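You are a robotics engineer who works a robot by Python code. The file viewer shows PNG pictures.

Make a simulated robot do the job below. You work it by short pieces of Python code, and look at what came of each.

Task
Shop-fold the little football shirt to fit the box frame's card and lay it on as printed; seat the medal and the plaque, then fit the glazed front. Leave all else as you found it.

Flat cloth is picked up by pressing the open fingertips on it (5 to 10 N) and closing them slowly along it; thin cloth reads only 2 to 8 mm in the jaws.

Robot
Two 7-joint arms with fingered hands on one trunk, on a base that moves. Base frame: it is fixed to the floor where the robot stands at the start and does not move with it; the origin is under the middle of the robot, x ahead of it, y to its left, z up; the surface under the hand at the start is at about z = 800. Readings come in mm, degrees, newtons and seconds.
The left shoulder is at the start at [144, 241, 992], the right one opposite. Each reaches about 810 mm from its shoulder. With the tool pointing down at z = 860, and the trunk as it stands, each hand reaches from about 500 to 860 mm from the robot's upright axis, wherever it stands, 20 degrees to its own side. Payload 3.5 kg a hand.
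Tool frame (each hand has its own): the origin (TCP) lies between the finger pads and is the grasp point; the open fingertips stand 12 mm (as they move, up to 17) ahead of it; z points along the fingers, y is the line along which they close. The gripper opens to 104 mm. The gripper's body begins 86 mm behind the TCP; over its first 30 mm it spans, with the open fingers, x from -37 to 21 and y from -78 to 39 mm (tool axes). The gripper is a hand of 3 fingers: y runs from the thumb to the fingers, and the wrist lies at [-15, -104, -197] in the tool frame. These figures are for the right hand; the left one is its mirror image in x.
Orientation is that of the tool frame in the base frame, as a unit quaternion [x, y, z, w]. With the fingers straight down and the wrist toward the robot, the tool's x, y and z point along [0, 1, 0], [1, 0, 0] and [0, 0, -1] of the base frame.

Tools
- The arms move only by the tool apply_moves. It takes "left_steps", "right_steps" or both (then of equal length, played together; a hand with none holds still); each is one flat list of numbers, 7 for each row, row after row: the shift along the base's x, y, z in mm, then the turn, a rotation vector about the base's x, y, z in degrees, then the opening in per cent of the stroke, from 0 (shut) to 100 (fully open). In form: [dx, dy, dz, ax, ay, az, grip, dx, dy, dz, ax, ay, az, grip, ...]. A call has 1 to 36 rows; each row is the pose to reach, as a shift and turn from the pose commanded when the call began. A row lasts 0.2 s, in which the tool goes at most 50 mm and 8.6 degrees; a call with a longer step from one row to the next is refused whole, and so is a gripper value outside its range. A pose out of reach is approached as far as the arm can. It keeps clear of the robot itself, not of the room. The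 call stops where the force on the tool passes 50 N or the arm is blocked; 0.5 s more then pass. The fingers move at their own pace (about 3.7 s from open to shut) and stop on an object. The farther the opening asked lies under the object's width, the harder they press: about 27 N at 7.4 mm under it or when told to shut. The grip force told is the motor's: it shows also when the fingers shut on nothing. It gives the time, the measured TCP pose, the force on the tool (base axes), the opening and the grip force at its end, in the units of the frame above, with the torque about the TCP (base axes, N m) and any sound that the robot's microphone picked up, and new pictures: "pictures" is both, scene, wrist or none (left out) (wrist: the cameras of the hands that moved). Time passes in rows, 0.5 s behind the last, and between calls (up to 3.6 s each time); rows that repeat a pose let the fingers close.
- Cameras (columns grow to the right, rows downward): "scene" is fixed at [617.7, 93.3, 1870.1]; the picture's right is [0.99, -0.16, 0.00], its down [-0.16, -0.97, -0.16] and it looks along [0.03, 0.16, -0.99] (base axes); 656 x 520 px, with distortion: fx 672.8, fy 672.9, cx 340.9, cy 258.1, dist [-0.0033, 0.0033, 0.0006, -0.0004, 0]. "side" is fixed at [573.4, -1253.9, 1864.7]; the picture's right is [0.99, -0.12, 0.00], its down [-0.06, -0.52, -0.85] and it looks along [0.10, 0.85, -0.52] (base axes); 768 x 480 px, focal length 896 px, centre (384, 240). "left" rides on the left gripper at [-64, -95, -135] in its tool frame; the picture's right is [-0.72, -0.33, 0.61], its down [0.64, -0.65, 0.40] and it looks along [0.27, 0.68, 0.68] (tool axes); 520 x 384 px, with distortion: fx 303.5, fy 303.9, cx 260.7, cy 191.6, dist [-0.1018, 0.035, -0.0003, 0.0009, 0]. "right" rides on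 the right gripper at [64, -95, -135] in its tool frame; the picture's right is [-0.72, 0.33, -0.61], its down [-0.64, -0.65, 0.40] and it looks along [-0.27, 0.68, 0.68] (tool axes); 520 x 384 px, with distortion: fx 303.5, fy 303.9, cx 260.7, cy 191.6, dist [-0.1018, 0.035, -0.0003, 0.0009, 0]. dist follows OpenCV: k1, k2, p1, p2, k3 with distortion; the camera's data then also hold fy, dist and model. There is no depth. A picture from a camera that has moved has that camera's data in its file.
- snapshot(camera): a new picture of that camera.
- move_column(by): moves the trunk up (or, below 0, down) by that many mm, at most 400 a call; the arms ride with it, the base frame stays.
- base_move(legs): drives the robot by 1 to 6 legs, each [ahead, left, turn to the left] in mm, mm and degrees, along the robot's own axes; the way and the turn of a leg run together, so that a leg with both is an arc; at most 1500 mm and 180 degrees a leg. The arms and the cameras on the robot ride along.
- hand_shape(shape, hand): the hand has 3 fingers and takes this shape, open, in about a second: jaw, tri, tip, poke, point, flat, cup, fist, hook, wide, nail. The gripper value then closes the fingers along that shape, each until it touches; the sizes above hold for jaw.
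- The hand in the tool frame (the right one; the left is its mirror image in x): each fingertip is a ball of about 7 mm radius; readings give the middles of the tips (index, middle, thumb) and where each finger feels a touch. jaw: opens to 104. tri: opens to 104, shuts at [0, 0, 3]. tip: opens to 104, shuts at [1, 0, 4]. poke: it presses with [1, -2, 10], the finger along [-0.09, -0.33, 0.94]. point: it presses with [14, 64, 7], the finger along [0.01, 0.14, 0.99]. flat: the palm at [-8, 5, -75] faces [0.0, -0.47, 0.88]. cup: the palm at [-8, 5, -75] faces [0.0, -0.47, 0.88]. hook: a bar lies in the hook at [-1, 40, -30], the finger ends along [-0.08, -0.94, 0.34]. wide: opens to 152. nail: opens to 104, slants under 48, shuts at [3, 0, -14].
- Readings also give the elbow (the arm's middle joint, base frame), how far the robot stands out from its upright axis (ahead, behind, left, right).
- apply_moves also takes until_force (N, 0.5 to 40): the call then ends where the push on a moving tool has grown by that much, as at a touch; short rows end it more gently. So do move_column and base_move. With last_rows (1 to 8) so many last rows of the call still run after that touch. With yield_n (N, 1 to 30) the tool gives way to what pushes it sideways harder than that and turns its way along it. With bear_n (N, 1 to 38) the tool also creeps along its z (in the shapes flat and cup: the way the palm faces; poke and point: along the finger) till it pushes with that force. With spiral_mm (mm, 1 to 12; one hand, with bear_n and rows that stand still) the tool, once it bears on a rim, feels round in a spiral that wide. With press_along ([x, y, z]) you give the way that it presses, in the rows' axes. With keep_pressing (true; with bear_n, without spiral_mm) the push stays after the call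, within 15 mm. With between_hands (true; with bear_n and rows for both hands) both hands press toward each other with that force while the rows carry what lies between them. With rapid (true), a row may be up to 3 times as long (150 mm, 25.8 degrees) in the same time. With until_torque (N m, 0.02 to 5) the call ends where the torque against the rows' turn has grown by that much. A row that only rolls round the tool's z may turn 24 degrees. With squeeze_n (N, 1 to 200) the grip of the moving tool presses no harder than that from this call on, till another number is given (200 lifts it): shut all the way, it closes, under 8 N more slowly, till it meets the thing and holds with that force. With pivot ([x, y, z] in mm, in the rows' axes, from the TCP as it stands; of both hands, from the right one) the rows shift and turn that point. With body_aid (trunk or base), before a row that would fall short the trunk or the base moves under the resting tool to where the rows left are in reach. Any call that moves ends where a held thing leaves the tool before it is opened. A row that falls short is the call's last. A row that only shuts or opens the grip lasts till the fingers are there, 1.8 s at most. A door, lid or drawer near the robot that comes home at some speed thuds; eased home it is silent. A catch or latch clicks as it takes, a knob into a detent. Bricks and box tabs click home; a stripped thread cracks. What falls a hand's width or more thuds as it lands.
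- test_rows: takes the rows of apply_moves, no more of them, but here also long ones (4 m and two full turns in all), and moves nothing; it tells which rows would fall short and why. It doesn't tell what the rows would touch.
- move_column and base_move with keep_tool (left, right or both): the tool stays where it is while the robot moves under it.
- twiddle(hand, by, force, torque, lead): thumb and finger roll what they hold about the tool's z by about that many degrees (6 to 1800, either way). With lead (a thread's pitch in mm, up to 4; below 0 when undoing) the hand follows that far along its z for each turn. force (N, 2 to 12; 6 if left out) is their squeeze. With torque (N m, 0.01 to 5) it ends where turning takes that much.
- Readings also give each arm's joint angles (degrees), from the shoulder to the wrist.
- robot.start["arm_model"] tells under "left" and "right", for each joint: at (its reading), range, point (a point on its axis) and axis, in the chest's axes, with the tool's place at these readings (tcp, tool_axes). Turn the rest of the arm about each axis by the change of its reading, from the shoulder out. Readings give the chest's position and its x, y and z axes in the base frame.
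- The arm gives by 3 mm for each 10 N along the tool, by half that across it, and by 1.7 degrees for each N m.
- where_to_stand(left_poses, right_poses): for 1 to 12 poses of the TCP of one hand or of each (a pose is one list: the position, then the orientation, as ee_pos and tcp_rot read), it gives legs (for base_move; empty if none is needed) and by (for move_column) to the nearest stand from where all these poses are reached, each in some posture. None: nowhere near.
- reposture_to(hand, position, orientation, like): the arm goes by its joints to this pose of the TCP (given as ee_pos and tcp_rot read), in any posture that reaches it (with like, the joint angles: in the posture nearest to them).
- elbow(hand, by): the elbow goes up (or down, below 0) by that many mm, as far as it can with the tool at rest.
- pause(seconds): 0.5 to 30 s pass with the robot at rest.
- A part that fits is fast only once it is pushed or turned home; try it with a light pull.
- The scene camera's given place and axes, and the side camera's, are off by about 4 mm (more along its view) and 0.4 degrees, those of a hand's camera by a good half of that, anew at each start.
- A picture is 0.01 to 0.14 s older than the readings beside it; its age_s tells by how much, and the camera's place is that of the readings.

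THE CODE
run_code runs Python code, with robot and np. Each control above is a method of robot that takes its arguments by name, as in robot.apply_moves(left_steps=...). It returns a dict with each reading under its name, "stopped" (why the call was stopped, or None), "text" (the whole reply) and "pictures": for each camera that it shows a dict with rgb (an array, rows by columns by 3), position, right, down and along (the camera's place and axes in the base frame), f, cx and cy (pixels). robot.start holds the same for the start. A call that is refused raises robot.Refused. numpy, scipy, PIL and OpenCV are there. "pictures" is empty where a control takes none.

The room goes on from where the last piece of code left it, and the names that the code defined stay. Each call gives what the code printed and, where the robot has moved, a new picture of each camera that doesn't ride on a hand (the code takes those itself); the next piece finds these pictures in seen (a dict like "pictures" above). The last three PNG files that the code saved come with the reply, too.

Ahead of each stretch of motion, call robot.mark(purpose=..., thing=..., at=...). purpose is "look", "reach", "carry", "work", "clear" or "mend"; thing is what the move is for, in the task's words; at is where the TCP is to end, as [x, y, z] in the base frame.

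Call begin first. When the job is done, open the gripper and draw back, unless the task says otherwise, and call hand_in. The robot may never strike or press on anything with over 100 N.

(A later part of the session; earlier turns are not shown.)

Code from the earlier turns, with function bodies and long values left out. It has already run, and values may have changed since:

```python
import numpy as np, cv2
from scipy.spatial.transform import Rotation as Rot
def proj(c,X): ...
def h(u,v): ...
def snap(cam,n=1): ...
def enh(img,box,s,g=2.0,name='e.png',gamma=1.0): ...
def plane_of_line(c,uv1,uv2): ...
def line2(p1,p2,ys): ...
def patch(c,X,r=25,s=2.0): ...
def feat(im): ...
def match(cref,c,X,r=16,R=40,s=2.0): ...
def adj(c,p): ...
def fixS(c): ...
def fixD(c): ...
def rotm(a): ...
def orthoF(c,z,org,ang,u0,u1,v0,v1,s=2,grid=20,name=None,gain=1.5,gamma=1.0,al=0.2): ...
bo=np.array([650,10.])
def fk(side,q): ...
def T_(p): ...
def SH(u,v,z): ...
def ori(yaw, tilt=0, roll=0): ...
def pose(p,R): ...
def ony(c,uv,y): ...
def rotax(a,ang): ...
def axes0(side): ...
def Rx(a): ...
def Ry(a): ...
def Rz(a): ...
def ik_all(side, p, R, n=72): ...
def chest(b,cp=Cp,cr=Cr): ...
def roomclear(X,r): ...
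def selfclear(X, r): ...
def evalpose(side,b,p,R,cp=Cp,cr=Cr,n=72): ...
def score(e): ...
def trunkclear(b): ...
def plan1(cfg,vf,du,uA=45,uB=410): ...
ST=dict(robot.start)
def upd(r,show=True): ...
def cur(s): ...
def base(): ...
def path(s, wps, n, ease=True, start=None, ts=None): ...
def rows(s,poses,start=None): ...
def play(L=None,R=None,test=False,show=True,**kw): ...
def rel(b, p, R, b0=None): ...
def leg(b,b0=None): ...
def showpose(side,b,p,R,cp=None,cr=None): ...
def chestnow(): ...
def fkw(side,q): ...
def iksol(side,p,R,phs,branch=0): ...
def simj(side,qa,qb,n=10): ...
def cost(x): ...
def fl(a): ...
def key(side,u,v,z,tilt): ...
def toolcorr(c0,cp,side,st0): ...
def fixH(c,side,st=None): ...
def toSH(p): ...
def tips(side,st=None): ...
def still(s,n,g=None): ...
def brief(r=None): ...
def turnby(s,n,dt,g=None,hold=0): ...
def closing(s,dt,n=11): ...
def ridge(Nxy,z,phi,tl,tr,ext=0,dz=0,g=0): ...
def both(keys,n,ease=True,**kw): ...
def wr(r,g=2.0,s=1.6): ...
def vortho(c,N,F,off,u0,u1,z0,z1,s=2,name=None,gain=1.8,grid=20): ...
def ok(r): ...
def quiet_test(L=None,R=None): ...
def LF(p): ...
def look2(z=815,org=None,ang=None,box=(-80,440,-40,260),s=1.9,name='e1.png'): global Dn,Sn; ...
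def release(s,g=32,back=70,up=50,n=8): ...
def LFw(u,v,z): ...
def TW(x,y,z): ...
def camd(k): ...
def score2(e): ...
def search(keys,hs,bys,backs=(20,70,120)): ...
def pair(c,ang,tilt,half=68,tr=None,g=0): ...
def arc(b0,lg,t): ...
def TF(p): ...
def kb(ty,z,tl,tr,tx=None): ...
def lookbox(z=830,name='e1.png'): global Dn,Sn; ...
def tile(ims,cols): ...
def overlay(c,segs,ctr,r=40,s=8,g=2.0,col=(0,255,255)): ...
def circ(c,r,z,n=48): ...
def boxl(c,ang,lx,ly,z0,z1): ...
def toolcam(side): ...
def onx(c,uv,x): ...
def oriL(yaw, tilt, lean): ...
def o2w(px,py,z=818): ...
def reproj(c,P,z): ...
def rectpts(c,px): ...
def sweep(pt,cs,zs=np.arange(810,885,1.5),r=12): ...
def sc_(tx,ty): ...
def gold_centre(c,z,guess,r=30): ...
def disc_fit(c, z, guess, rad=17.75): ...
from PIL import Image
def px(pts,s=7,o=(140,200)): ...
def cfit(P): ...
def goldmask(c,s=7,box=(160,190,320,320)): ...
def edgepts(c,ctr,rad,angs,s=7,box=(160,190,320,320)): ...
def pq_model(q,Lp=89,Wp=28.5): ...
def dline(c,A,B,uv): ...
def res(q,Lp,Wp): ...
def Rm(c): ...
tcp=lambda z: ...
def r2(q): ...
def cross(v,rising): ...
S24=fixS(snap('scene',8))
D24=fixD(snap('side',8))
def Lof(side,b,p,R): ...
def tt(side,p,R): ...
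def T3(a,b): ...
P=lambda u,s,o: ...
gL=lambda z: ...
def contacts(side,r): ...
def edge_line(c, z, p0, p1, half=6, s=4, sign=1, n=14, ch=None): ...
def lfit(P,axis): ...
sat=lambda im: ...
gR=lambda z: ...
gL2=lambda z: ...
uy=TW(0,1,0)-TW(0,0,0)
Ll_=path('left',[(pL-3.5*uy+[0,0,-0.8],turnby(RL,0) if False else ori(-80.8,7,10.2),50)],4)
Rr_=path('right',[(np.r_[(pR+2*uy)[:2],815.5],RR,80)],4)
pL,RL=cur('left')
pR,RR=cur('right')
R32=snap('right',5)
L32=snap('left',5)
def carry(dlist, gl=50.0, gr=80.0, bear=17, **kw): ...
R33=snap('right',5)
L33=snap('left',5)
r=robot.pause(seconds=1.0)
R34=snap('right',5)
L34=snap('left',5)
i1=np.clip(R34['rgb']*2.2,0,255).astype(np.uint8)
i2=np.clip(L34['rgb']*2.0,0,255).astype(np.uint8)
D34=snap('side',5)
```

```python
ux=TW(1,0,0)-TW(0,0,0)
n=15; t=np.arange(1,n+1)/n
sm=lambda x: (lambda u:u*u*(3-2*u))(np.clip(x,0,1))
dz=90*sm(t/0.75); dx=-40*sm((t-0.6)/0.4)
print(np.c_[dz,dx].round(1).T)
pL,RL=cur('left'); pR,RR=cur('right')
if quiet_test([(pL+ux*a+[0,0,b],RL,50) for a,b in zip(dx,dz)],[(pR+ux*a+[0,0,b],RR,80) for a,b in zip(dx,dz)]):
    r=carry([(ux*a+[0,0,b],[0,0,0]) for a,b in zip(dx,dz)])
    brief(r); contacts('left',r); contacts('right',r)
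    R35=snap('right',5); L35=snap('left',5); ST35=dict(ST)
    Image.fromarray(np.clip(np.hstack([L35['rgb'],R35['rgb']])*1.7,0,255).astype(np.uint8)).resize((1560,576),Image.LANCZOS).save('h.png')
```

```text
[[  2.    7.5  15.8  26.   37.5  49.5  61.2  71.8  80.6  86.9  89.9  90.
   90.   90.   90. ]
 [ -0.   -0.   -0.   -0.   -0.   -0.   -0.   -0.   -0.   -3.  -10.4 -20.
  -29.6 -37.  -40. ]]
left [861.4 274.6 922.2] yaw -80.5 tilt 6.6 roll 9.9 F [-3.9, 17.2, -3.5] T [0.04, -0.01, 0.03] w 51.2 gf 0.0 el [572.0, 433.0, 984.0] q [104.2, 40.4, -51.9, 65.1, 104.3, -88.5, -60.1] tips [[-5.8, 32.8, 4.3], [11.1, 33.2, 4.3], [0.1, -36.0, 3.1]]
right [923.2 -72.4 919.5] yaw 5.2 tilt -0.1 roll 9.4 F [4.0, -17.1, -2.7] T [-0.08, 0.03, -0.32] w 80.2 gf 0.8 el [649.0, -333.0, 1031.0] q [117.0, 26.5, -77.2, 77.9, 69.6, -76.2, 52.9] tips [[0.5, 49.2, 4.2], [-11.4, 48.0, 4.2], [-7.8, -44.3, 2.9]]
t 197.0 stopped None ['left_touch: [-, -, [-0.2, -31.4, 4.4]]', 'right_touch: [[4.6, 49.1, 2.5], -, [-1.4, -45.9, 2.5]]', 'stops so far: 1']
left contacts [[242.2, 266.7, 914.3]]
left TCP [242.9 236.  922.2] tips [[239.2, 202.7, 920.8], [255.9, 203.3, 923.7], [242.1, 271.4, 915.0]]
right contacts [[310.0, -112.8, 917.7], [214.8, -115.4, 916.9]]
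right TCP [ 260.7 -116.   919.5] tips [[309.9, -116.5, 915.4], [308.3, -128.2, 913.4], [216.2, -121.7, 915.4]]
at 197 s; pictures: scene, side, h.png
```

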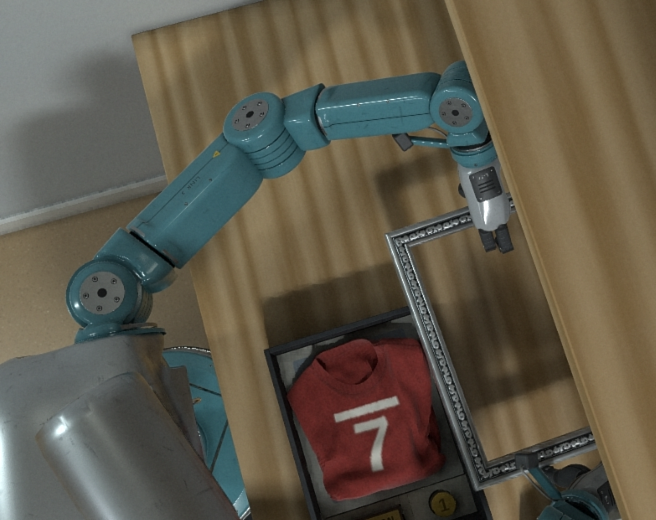

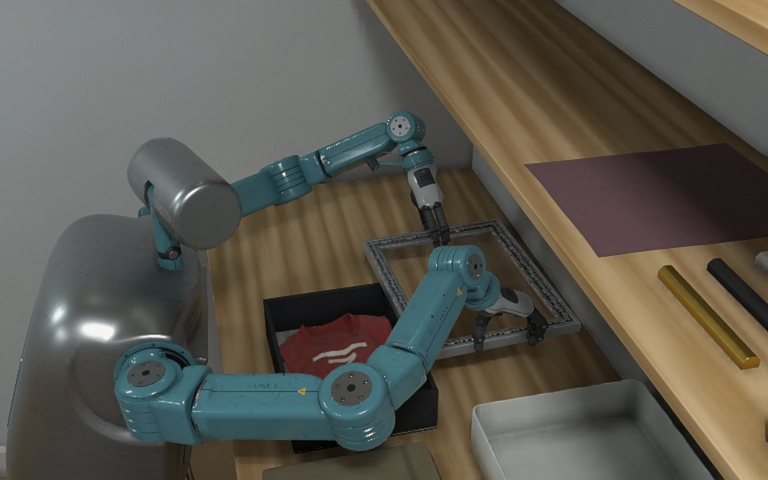

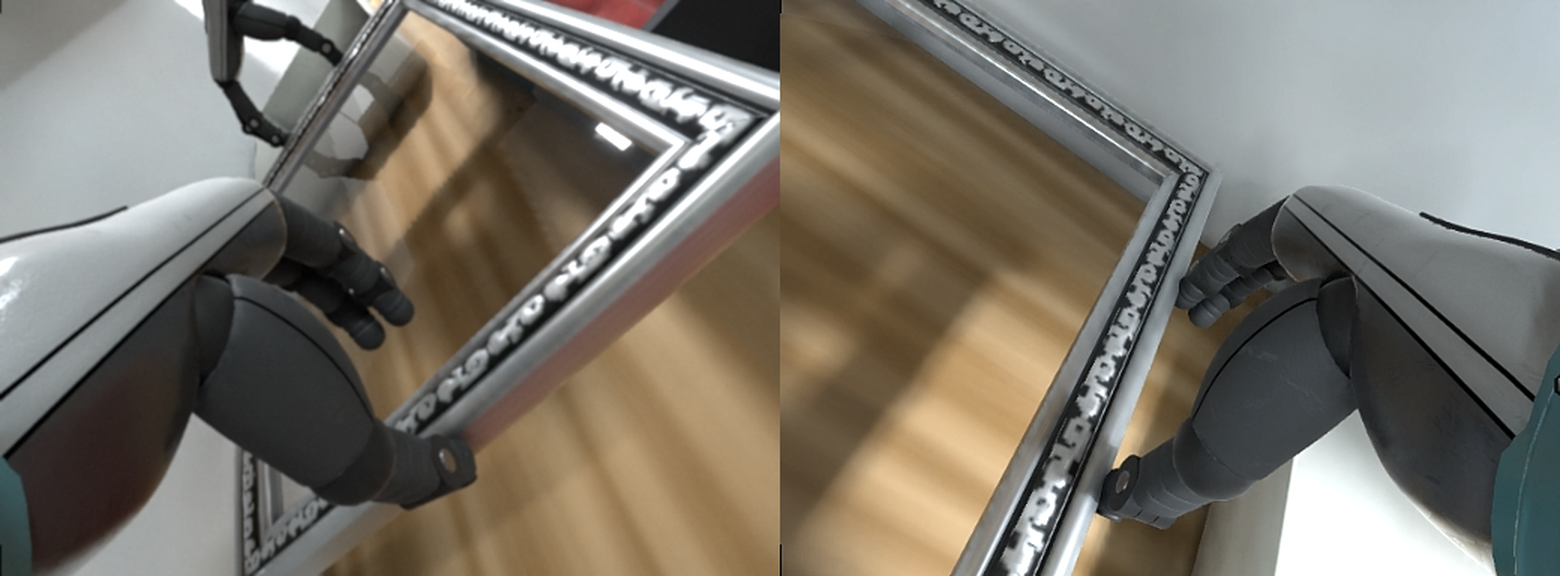

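```python
r=robot.base_move(legs=[[-200,0,0]]); upd(r,False); brief(r); contacts('left',r); contacts('right',r); print(base())
R36=snap('right',5); L36=snap('left',5); ST36=dict(ST); S36=fixS(snap('scene',6)); D36=fixD(snap('side',6))
Image.fromarray(np.clip(np.hstack([L36['rgb'],R36['rgb']])*1.7,0,255).astype(np.uint8)).resize((1560,576),Image.LANCZOS).save('h.png')
a=orthoF(S36,920,bo,7.2,-150,250,-200,320,1.8,grid=20,gain=1.7,al=0.12)
b=orthoF(D36,920,bo,7.2,-150,250,-200,320,1.8,grid=20,gain=1.7,al=0.12)
Image.fromarray(np.hstack([a,b])).save('o1.png')
```

```text
left [660.8 264.8 922.4] yaw -80.3 tilt 6.6 roll 10.0 F [-5.0, 18.1, -3.1] T [0.15, -0.07, 0.09] w 50.8 gf 0.1 el [371.0, 423.0, 984.0] q [104.2, 40.5, -51.9, 65.1, 104.3, -88.6, -60.0] tips [[-5.8, 32.8, 4.3], [11.1, 33.2, 4.3], [0.1, -34.8, 3.3]]
right [723.5 -82.9 919.2] yaw 5.4 tilt -0.0 roll 9.4 F [4.4, -19.6, -2.0] T [0.03, 0.07, -0.24] w 79.9 gf 1.0 el [450.0, -343.0, 1031.1] q [117.0, 26.6, -77.2, 78.0, 69.7, -76.2, 52.9] tips [[0.5, 49.2, 4.2], [-11.4, 48.0, 4.2], [-7.4, -46.2, 2.8]]
t 199.2 stopped None ['left_touch: [-, -, [-0.6, -29.3, 4.0]]', 'right_touch: [[4.4, 48.8, 3.7], -, [-1.4, -45.4, 3.1]]', 'stops so far: 1']
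left contacts [[41.5, 280.1, 915.0]]
left TCP [ 42.6 251.4 922.4] tips [[39.1, 218.1, 921.0], [55.8, 218.7, 923.9], [41.8, 285.6, 915.2]]
right contacts [[110.2, -98.0, 916.2], [15.9, -100.8, 915.9]]
right TCP [  61.3 -101.4  919.2] tips [[110.5, -101.8, 915.1], [108.9, -113.5, 913.2], [14.9, -106.7, 915.3]]
[  6.6 -17.1   3.1]
at 199 s; pictures: scene, side, h.png, o1.png
```

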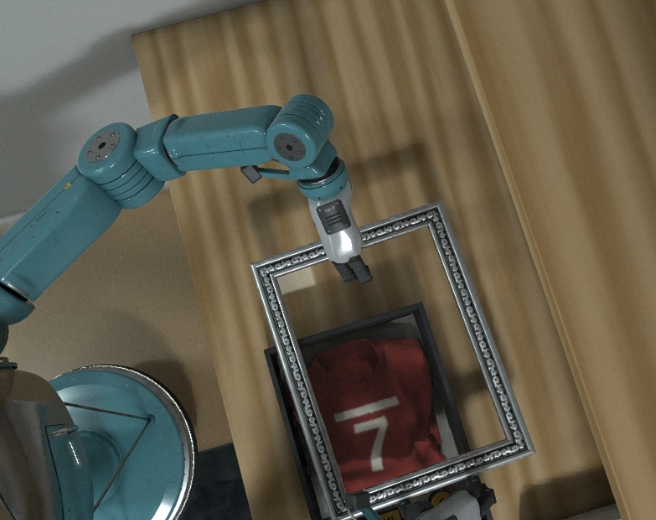

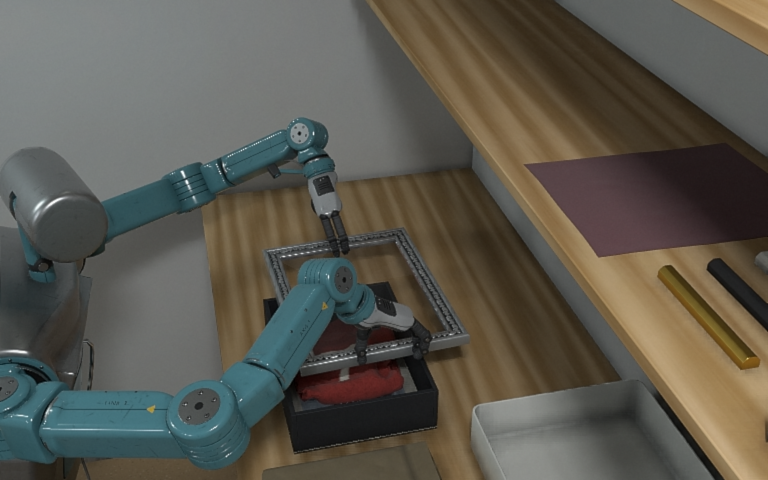

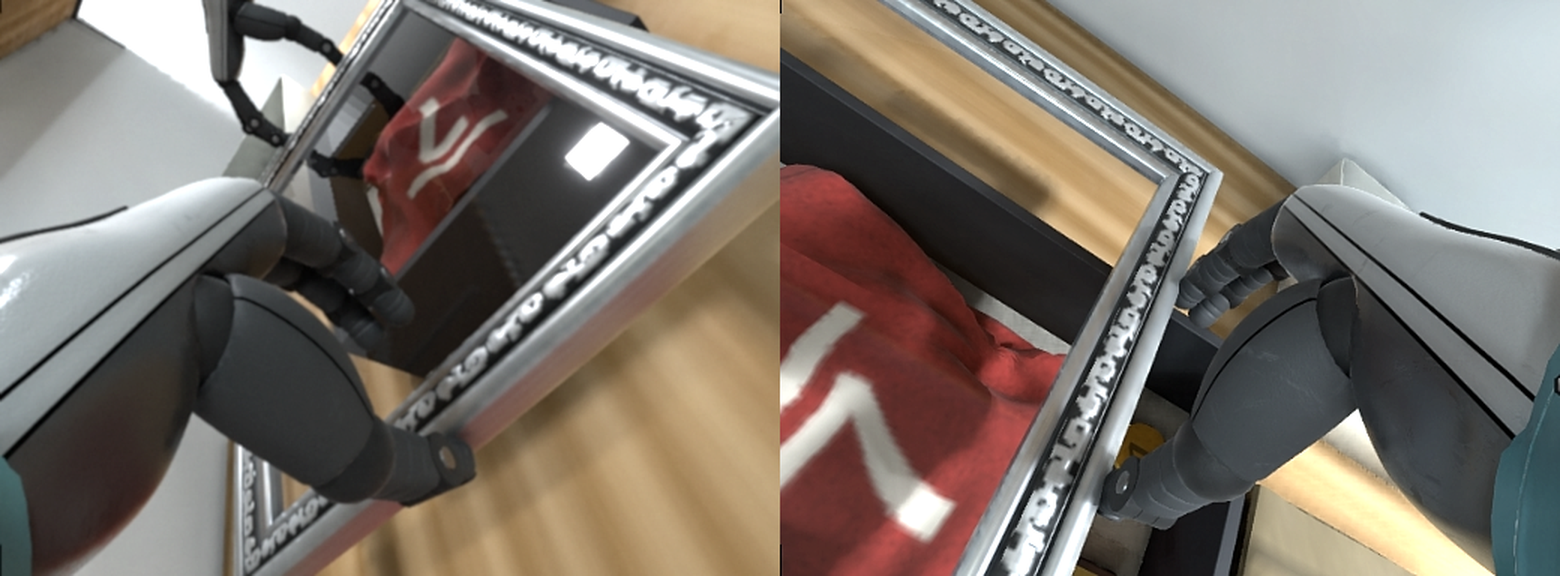

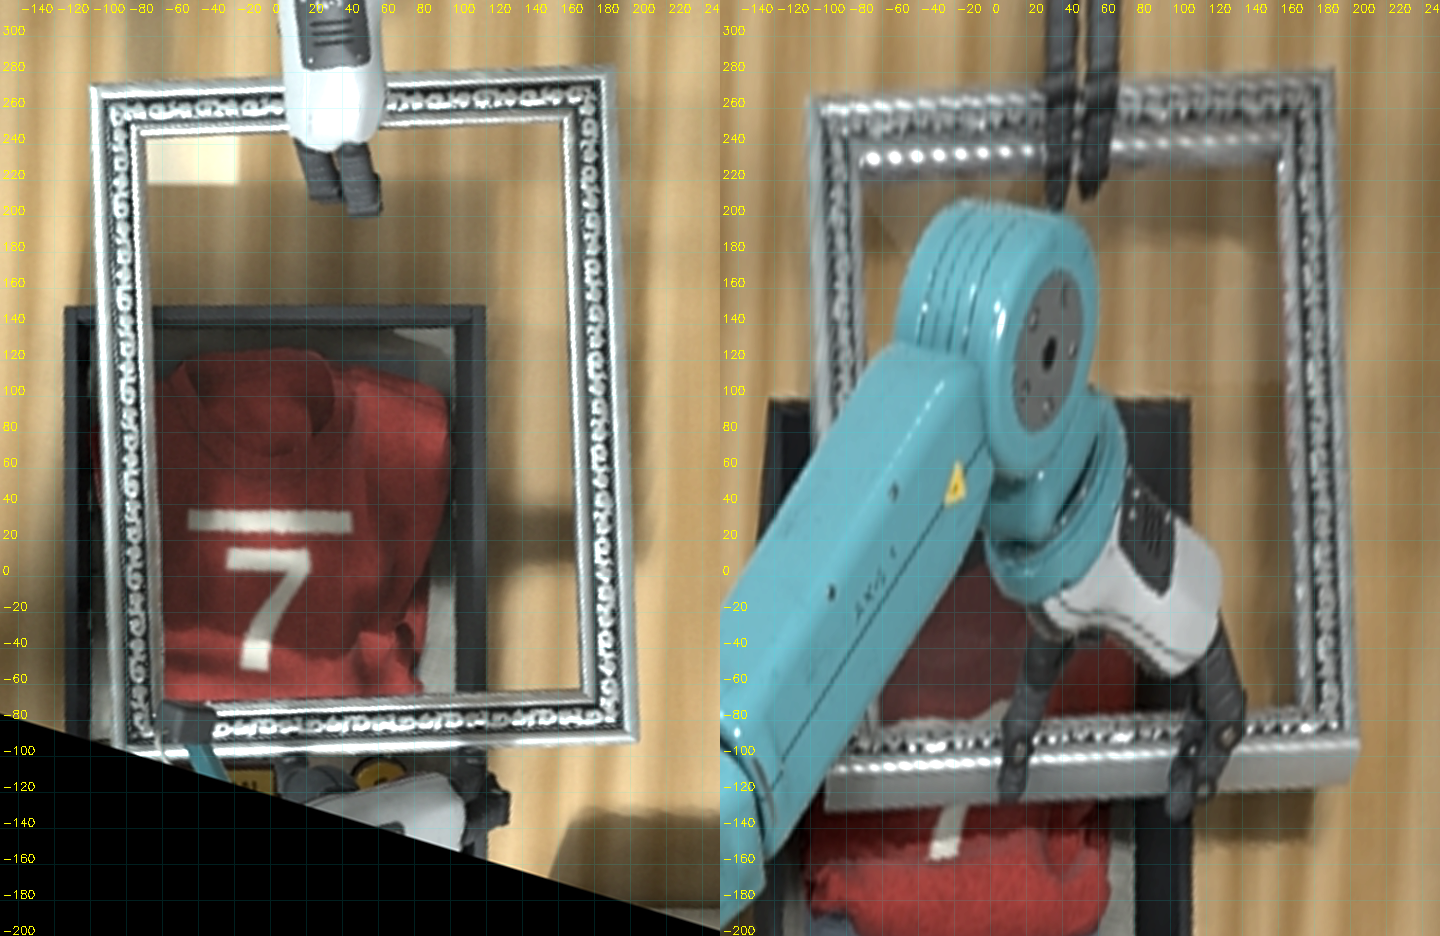

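```python
def boxfit(c,z=881):
    o={}
    o['top_out']=lfit(edge_line(c,z,(-110,152),(118,152),sign=1,half=5),1)
    o['top_in']=lfit(edge_line(c,z,(-100,144),(110,144),sign=1,half=3),1)
    o['near_out']=lfit(edge_line(c,z,(-119.5,140),(-119.5,-80),sign=-1,half=5),0)
    o['near_in']=lfit(edge_line(c,z,(-111.5,130),(-111.5,-80),sign=-1,half=3),0)
    o['far_out']=lfit(edge_line(c,z,(128,140),(128,-150),sign=1,half=5),0)
    o['far_in']=lfit(edge_line(c,z,(120,130),(120,-150),sign=1,half=3),0)
    for k,(kk,e) in o.items(): print(k,'at 0: %.2f'%kk[1],'slope deg %.2f'%np.degrees(np.arctan(kk[0])),e)
boxfit(S24)
def framefit(c,z,ctr,yaw,show=True,skip=None):
    Rz=rotm(yaw); W=lambda x,y: np.array(ctr)+Rz@np.array([x,y]); out={}
    # inner edge of the dark band: dark outside, bright lip inside
    hx,hy=122.5,166.0
    segs={'near':[((-hx,140),(-hx,-140),1,0)],'far':[((hx,140),(hx,-140),-1,0)],'top':[((-105,hy),(-40,hy),-1,1),((40,hy),(105,hy),-1,1)],'bot':[((-30,-hy),(105,-hy),1,1)]}
    for k,sg in segs.items():
        if skip and k in skip: continue
        P=np.vstack([edge_line(c,z,W(*a),W(*b),half=3.5,sign=s_,n=12) for a,b,s_,ax in sg]); P=(P-np.array(ctr))@Rz
        kk,e=lfit(P,sg[0][3]); out[k]=kk
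        if show: print(' ',k,'%.2f'%kk[1],'deg %.2f'%(np.degrees(np.arctan(kk[0]))*(1 if sg[0][3] else -1)),e)
    return out
print('on table'); o=framefit(S24,816,(318,-9),-0.7,skip=['far'])
print('held'); o=framefit(S36,919,(48.5,90),2.1)
a=orthoF(S36,919,TW(48.5,90,0),7.2+2.1,-160,160,-200,200,2.6,grid=20,gain=1.5,al=0.12,name='o1.png')
```

```text
top_out at 0: 153.77 slope deg 0.06 0.11
top_in at 0: 143.57 slope deg -0.06 1.69
near_out at 0: -118.12 slope deg -0.11 0.04
near_in at 0: -110.73 slope deg -0.13 0.08
far_out at 0: 126.75 slope deg -0.34 0.06
far_in at 0: 118.41 slope deg -0.20 0.07
on table
  near -123.56 deg -0.06 0.06
  top 165.35 deg 0.88 0.39
  bot -166.14 deg 0.38 0.46
held
  near -120.06 deg 0.01 0.05
  far 122.62 deg -0.07 0.1
  top 165.38 deg 0.23 0.11
  bot -165.09 deg -0.18 0.04
at 199 s; pictures: o1.png
```

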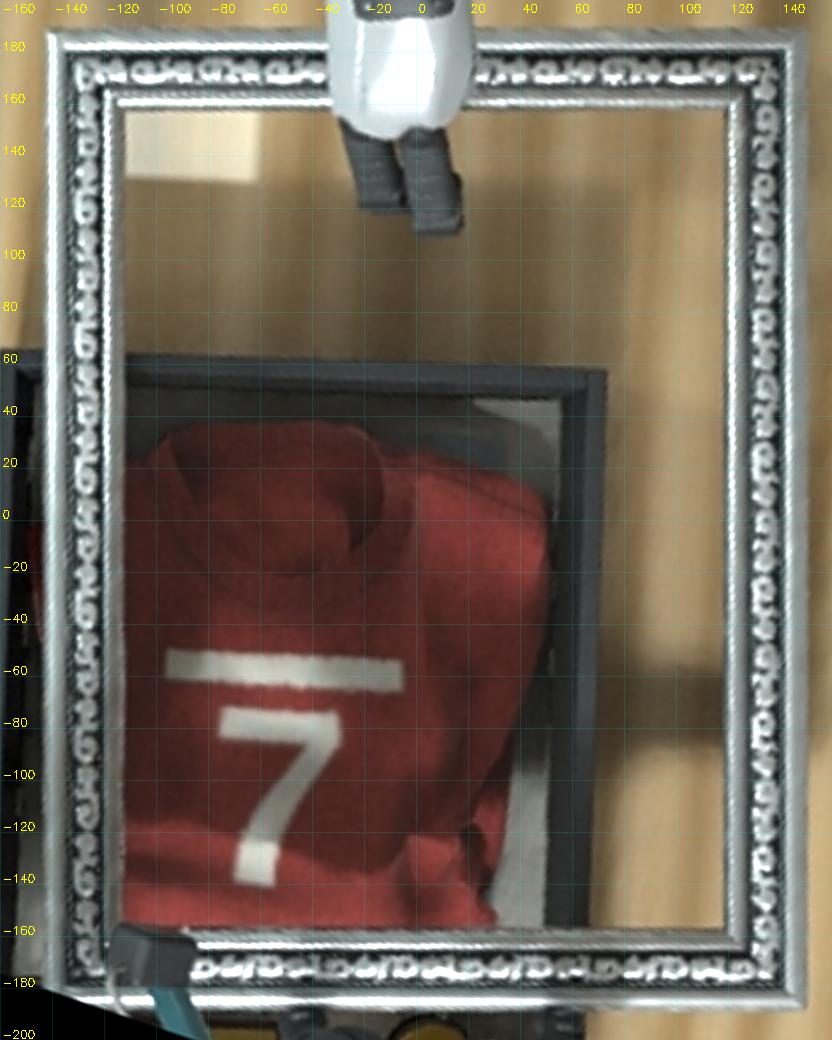

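```python
k,e=lfit(edge_line(S24,809,(85,-168),(116,-168),sign=1,half=4,n=5),1); print('tray bottom edge',np.polyval(k,100).round(2),e)
k,e=lfit(edge_line(S24,806,(92,143),(114,143),sign=-1,half=4,n=5),1); print('card top edge',np.polyval(k,100).round(2),e)
for nm,c in [('side',D24)]:
    k,e=lfit(edge_line(c,881,(70,152),(122,152),sign=1,half=12,n=8),1); print('top rim outer',np.polyval(k,100).round(2),e)
    k,e=lfit(edge_line(c,881,(20,-168),(90,-168),sign=1,half=12,n=8),1); print('bottom rim inner',np.polyval(k,60).round(2),e)
pL,RL=cur('left'); pR,RR=cur('right')
C=TW(49.8,90.2,912); dT=ux*(-45.5)+uy*(-101.6)
n=16; t=np.arange(1,n+1)/n
w_end=np.degrees((Rot.from_rotvec(np.radians(0.7)*uy)*Rot.from_euler('z',-1.95,degrees=True)).as_rotvec())
dl=[(dT*a+[0,0,-11*b],w_end*a) for a,b in zip(sm(t/0.9),sm((t-0.45)/0.5))]
def mv(p,R,d,w): Q=Rot.from_rotvec(np.radians(w)); return (C+d+Q.apply(p-C),Q*R)
if quiet_test([(*mv(pL,RL,d,w),50) for d,w in dl],[(*mv(pR,RR,d,w),80) for d,w in dl]):
    r=carry(dl,pivot=C-pR)
    brief(r); contacts('left',r); contacts('right',r)
    R37=snap('right',5); L37=snap('left',5); ST37=dict(ST); S37=fixS(snap('scene',8)); D37=fixD(snap('side',8))
    Image.fromarray(np.clip(np.hstack([L37['rgb'],R37['rgb']])*1.7,0,255).astype(np.uint8)).resize((1560,576),Image.LANCZOS).save('h.png')
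    o=framefit(S37,906,(4.3,-11.4),0.15,skip=['bot'])
    a=orthoF(S37,906,bo,7.2,-170,180,-230,200,2.1,grid=20,gain=1.7,al=0.12)
    b=orthoF(D37,906,bo,7.2,-170,180,-230,200,2.1,grid=20,gain=1.7,al=0.12)
    Image.fromarray(np.hstack([a,b])).save('o1.png')
```

```text
tray bottom edge -167.76 0.12
card top edge 143.52 0.05
top rim outer 153.59 0.31
bottom rim inner -167.79 0.06
left [632.6 159.2 911.4] yaw -82.1 tilt 6.8 roll 9.4 F [-2.8, 12.9, -3.0] T [-0.01, -0.04, 0.03] w 53.5 gf 0.0 el [383.0, 406.0, 965.0] q [100.3, 36.5, -52.8, 82.4, 100.3, -81.1, -43.8] tips [[-5.8, 32.8, 4.3], [11.1, 33.2, 4.3], [0.2, -36.8, 3.1]]
right [ 683.7 -190.6  906.8] yaw 4.0 tilt -1.2 roll 9.9 F [2.5, -12.5, -2.3] T [-0.14, 0.05, -0.24] w 79.9 gf 0.6 el [402.0, -436.0, 1011.0] q [112.9, 46.5, -73.0, 94.6, 72.7, -77.8, 50.2] tips [[2.1, 47.6, 4.2], [-10.5, 48.5, 3.8], [-5.1, -46.0, 3.2]]
t 203.0 stopped None ['left_touch: [-, -, [0.5, -31.0, 3.2]]', 'right_touch: [[5.5, 48.1, 2.7], -, [0.9, -46.6, 3.5]]', 'stops so far: 1']
left contacts [[2.1, 180.6, 904.7]]
left TCP [  1.4 150.2 911.4] tips [[-3.2, 117.0, 910.1], [13.5, 117.1, 912.9], [1.7, 186.4, 904.1]]
right contacts [[56.6, -200.0, 904.1], [-38.2, -199.2, 904.5]]
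right TCP [   8.3 -203.2  906.8] tips [[55.9, -203.1, 902.0], [56.1, -215.6, 900.2], [-38.0, -205.1, 903.7]]
  near -122.62 deg -0.01 0.04
  far 121.48 deg 0.84 0.68
  top 165.01 deg -0.15 0.1
at 203 s; pictures: scene, side, h.png, o1.png
```

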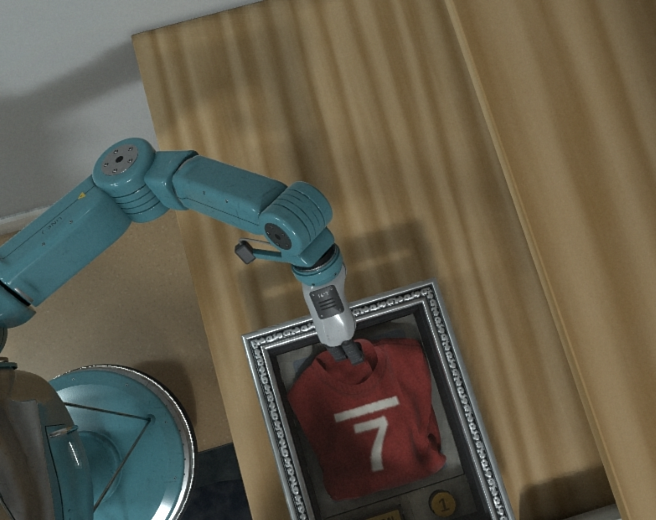

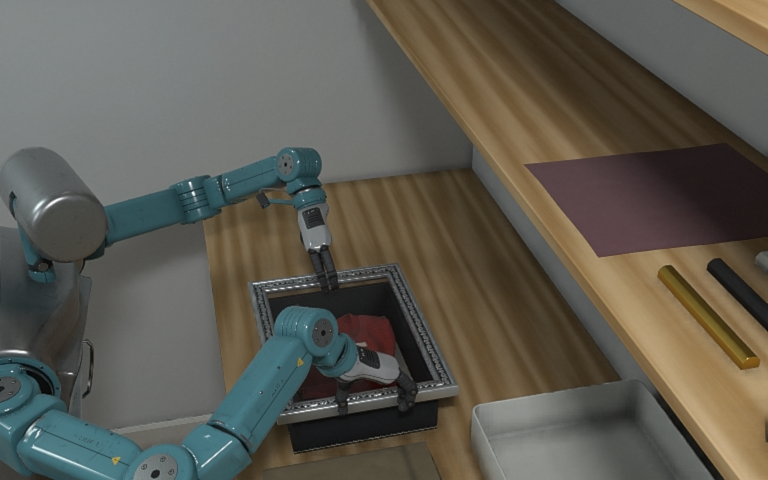

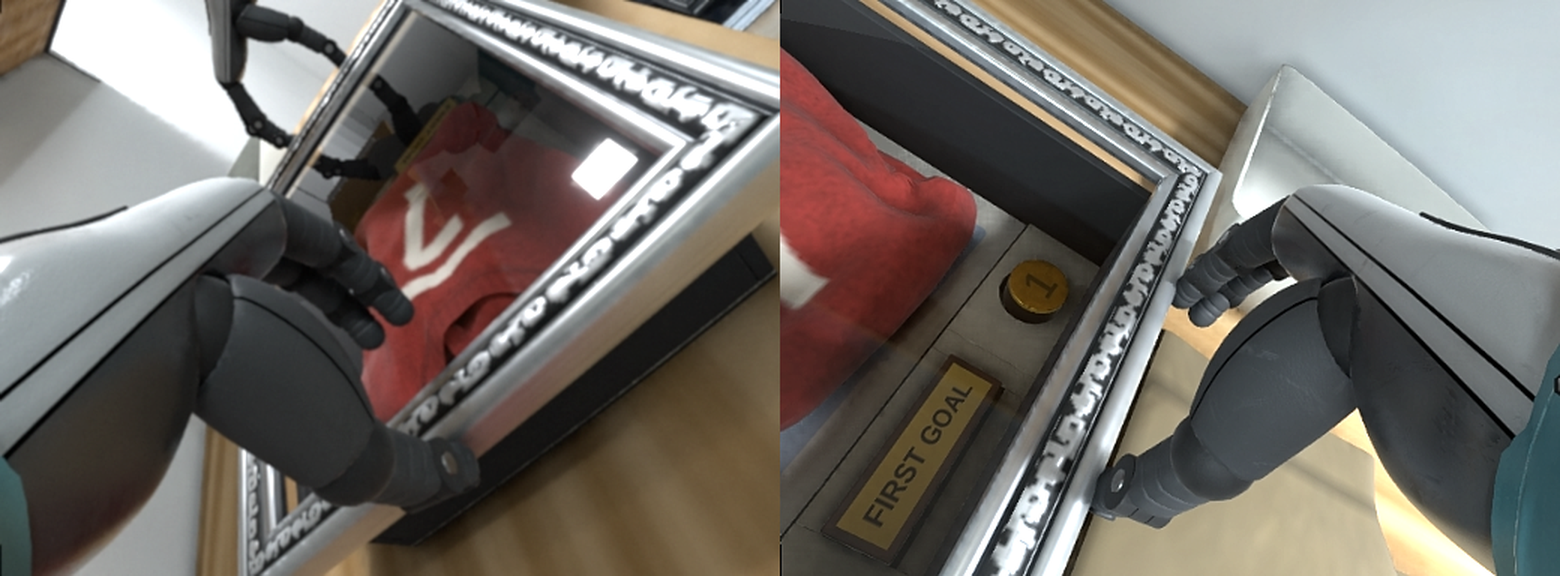

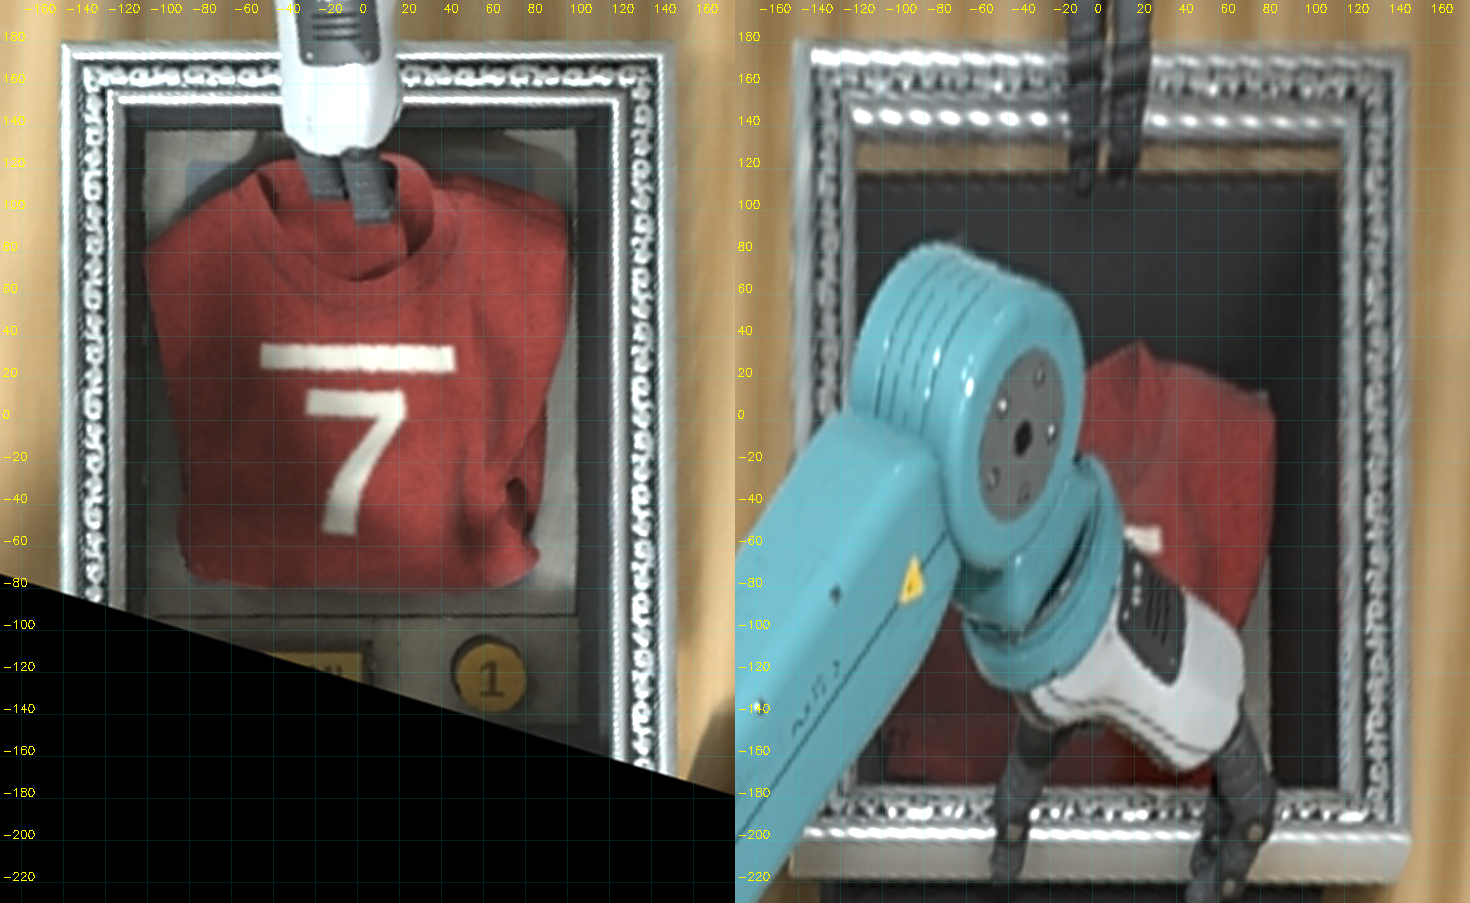

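```python
from scipy.ndimage import map_coordinates
def prof(c,z,ctr,yaw,side,rng,ds):
    Rz=rotm(yaw); out=[]
    for d in ds:
        a=np.linspace(*rng,80)
        Q={'near':np.c_[-d+0*a,a],'far':np.c_[d+0*a,a],'top':np.c_[a,d+0*a],'bot':np.c_[a,-d+0*a]}[side]@Rz.T+ctr
        uv=proj(c,np.array([TW(q[0],q[1],z) for q in Q])); out.append([map_coordinates(c['rgb'][...,i].astype(float),[uv[:,1],uv[:,0]],order=3).mean() for i in range(3)])
    return np.array(out)
import matplotlib; matplotlib.use('Agg'); import matplotlib.pyplot as plt
fig,ax=plt.subplots(3,1,figsize=(12,11)); ds=np.arange(105,155,0.25)
for c,z,ctr,yw,nm in [(S36,916,np.array([49.8,90.2]),2.1,'before'),(S37,905,np.array([4.3,-11.1]),0.15,'now')]:
    for sd in ['near','far']:
        for rng in [(20,130),(-65,20)]:
            ax[0 if nm=='before' else 1].plot(ds,prof(c,z,ctr,yw,sd,rng,ds)[:,2],label=nm+sd+str(rng))
    d2=ds+42
    for rng in [(-110,-40),(40,110)]: ax[2].plot(d2,prof(c,z,ctr,yw,'top',rng,d2)[:,2],label=nm+'top'+str(rng))
ax[2].plot(d2,prof(S36,916,np.array([49.8,90.2]),2.1,'bot',(20,110),d2)[:,2],'k',label='before bot')
for a in ax: a.legend(); a.grid(); a.set_xticks(np.arange(int(a.get_xlim()[0]),a.get_xlim()[1],2))
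plt.tight_layout(); plt.savefig('p.png',dpi=90)
```

```text
Traceback (most recent call last):
  File "code117", line 9, in <module>
    import matplotlib; matplotlib.use('Agg'); import matplotlib.pyplot as plt
    ^^^^^^^^^^^^^^^^^
ModuleNotFoundError: No module named 'matplotlib'
at 203 s; pictures: none, as the robot has not moved
```

```python
def plot(curves,x,W=1200,H=300):
    im=np.full((H,W,3),255,np.uint8); X=lambda v:(v-x[0])/(x[-1]-x[0])*(W-1)
    for g in range(int(np.ceil(x[0])),int(x[-1])+1):
        cv2.line(im,(int(X(g)),0),(int(X(g)),H),(225,225,225) if g%5 else (170,170,170),1)
        if g%5==0: cv2.putText(im,str(g),(int(X(g))+2,12),0,0.4,(0,0,0),1)
    cols=[(255,0,0),(255,140,0),(0,0,255),(0,160,200),(0,0,0),(0,160,0)]
    for i,(nm,y) in enumerate(curves):
        cv2.polylines(im,[np.c_[X(x),H-5-y*1.15].astype(np.int32)],False,cols[i],1,cv2.LINE_AA); cv2.putText(im,nm,(5,28+14*i),0,0.4,cols[i],1)
    return im
ds=np.arange(105,155,0.25); ims=[]; tops=[]
for c,z,ctr,yw,nm in [(S36,916,np.array([49.8,90.2]),2.1,'before'),(S37,905,np.array([4.3,-11.1]),0.15,'now')]:
    ims.append(plot([(nm+sd+str(rng),prof(c,z,ctr,yw,sd,rng,ds)[:,2]) for sd in ['near','far'] for rng in [(30,130),(-65,30)]],ds))
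    tops+=[(nm+'top'+str(rng),prof(c,z,ctr,yw,'top',rng,ds+42)[:,2]) for rng in [(-110,-40),(40,110)]]
tops.append(('before bot',prof(S36,916,np.array([49.8,90.2]),2.1,'bot',(20,110),ds+42)[:,2]))
ims.append(plot(tops,ds+42)); Image.fromarray(np.vstack(ims)).save('p.png')
```

```text
at 203 s; pictures: p.png
```

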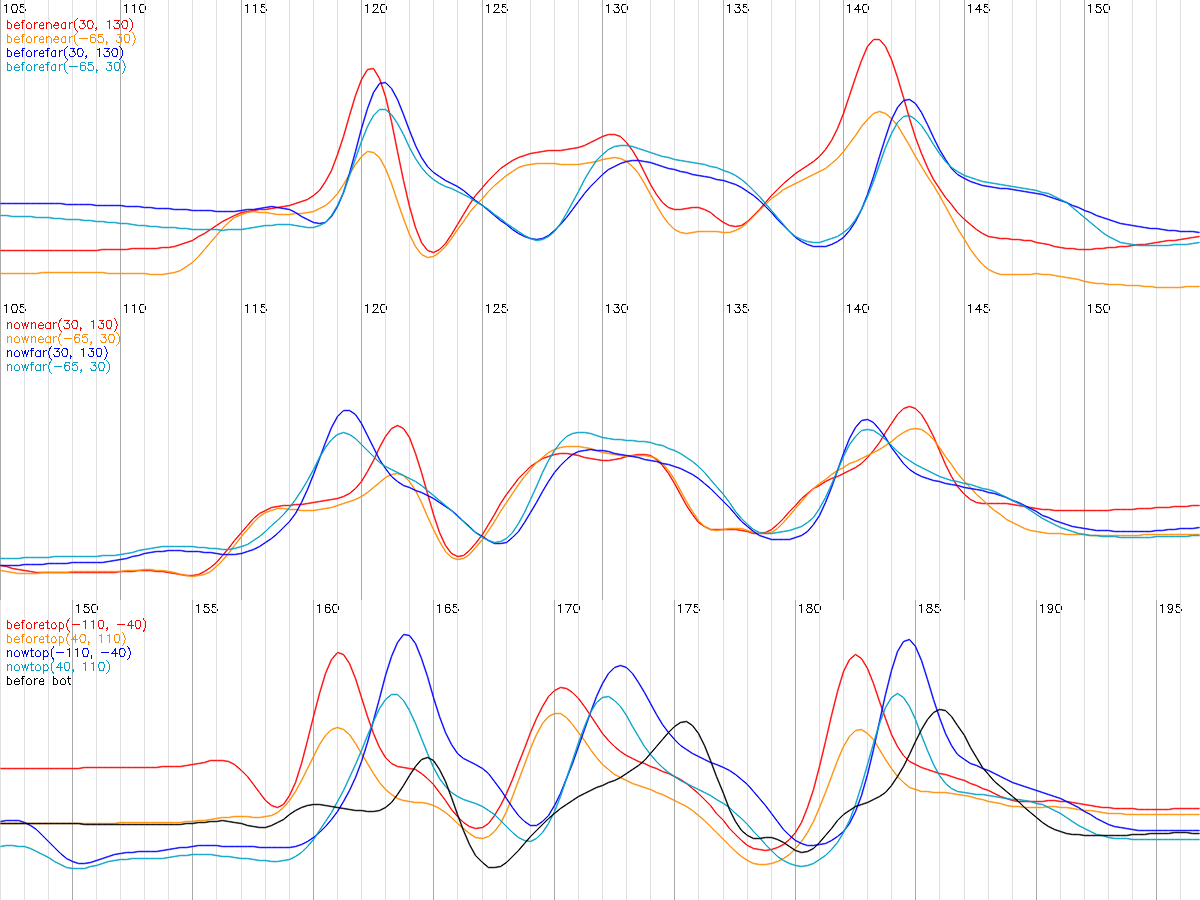

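```python
robot.mark(purpose="work",thing="glazed front",at=fl(cur('right')[0]+[0,0,-15]))
dT=ux*(-0.8)+uy*(-1.6)
zs=[-1,-3,-5,-6.5,-8,-9.5,-11,-12.5,-14,-15.5,-17,-18.5,-20,-21.5]
dl=[(dT*min(1,(i+1)/2)+[0,0,z],[0,0,0]) for i,z in enumerate(zs)]
z0=(cur('left')[0][2],cur('right')[0][2])
r=carry(dl,bear=None,until_force=4)
brief(r); contacts('left',r); contacts('right',r); print('dz',cur('left')[0][2]-z0[0],cur('right')[0][2]-z0[1])
R38=snap('right',5); L38=snap('left',5); ST38=dict(ST); S38=fixS(snap('scene',8)); D38=fixD(snap('side',8))
Image.fromarray(np.clip(np.hstack([L38['rgb'],R38['rgb']])*1.7,0,255).astype(np.uint8)).resize((1560,576),Image.LANCZOS).save('h.png')
a=orthoF(S38,894,bo,7.2,-170,180,-230,200,2.1,grid=20,gain=1.7,al=0.12)
b=orthoF(D38,894,bo,7.2,-170,180,-230,200,2.1,grid=20,gain=1.7,al=0.12)
Image.fromarray(np.hstack([a,b])).save('o1.png')
```

```text
left [631.5 162.5 897.6] yaw -81.8 tilt 6.4 roll 9.3 F [-2.5, 10.2, -1.4] T [0.13, -0.09, 0.07] w 48.2 gf 0.2 el [379.0, 409.0, 957.0] q [98.6, 37.2, -52.9, 83.5, 99.5, -80.2, -44.0] tips [[-5.8, 32.8, 4.3], [11.1, 33.2, 4.3], [-0.2, -28.6, 2.3]]
right [ 684.5 -195.9  895.3] yaw 3.3 tilt -0.9 roll 9.5 F [0.7, -9.1, 0.1] T [0.06, -0.15, -0.09] w 79.9 gf 0.3 el [399.0, -440.0, 1005.0] q [111.4, 47.5, -73.3, 95.5, 71.2, -76.7, 50.9] tips [[2.9, 47.9, 3.8], [-10.5, 48.5, 3.8], [-3.7, -47.1, 3.4]]
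t 205.5 stopped stopped in row 10 (right hand): the force on the tool changed by as much as was asked; the commanded pose now lies on the row's line, as far along as the tool got ['left_touch: [-, -, [0.2, -23.7, 3.4]]', 'right_touch: [[7.3, 47.5, 5.1], -, [2.9, -47.6, 3.9]]', 'stops so far: 1', "stopped in row 10 (right hand): the force on the tool changed by as much as was asked; the commanded pose now lies on the row's line, as far along as the tool got"]
left contacts [[1.1, 176.8, 891.6]]
left TCP [8.000e-01 1.536e+02 8.976e+02] tips [[-3.7, 120.4, 896.1], [13.0, 120.6, 898.9], [0.4, 181.8, 892.1]]
right contacts [[56.3, -203.8, 890.7], [-38.9, -201.8, 892.7]]
right TCP [   8.4 -208.6  895.3] tips [[56.4, -208.4, 891.2], [56.0, -221.6, 889.0], [-38.8, -208.4, 892.1]]
dz -13.799999999999955 -11.5
at 205 s; pictures: scene, side, h.png, o1.png
```

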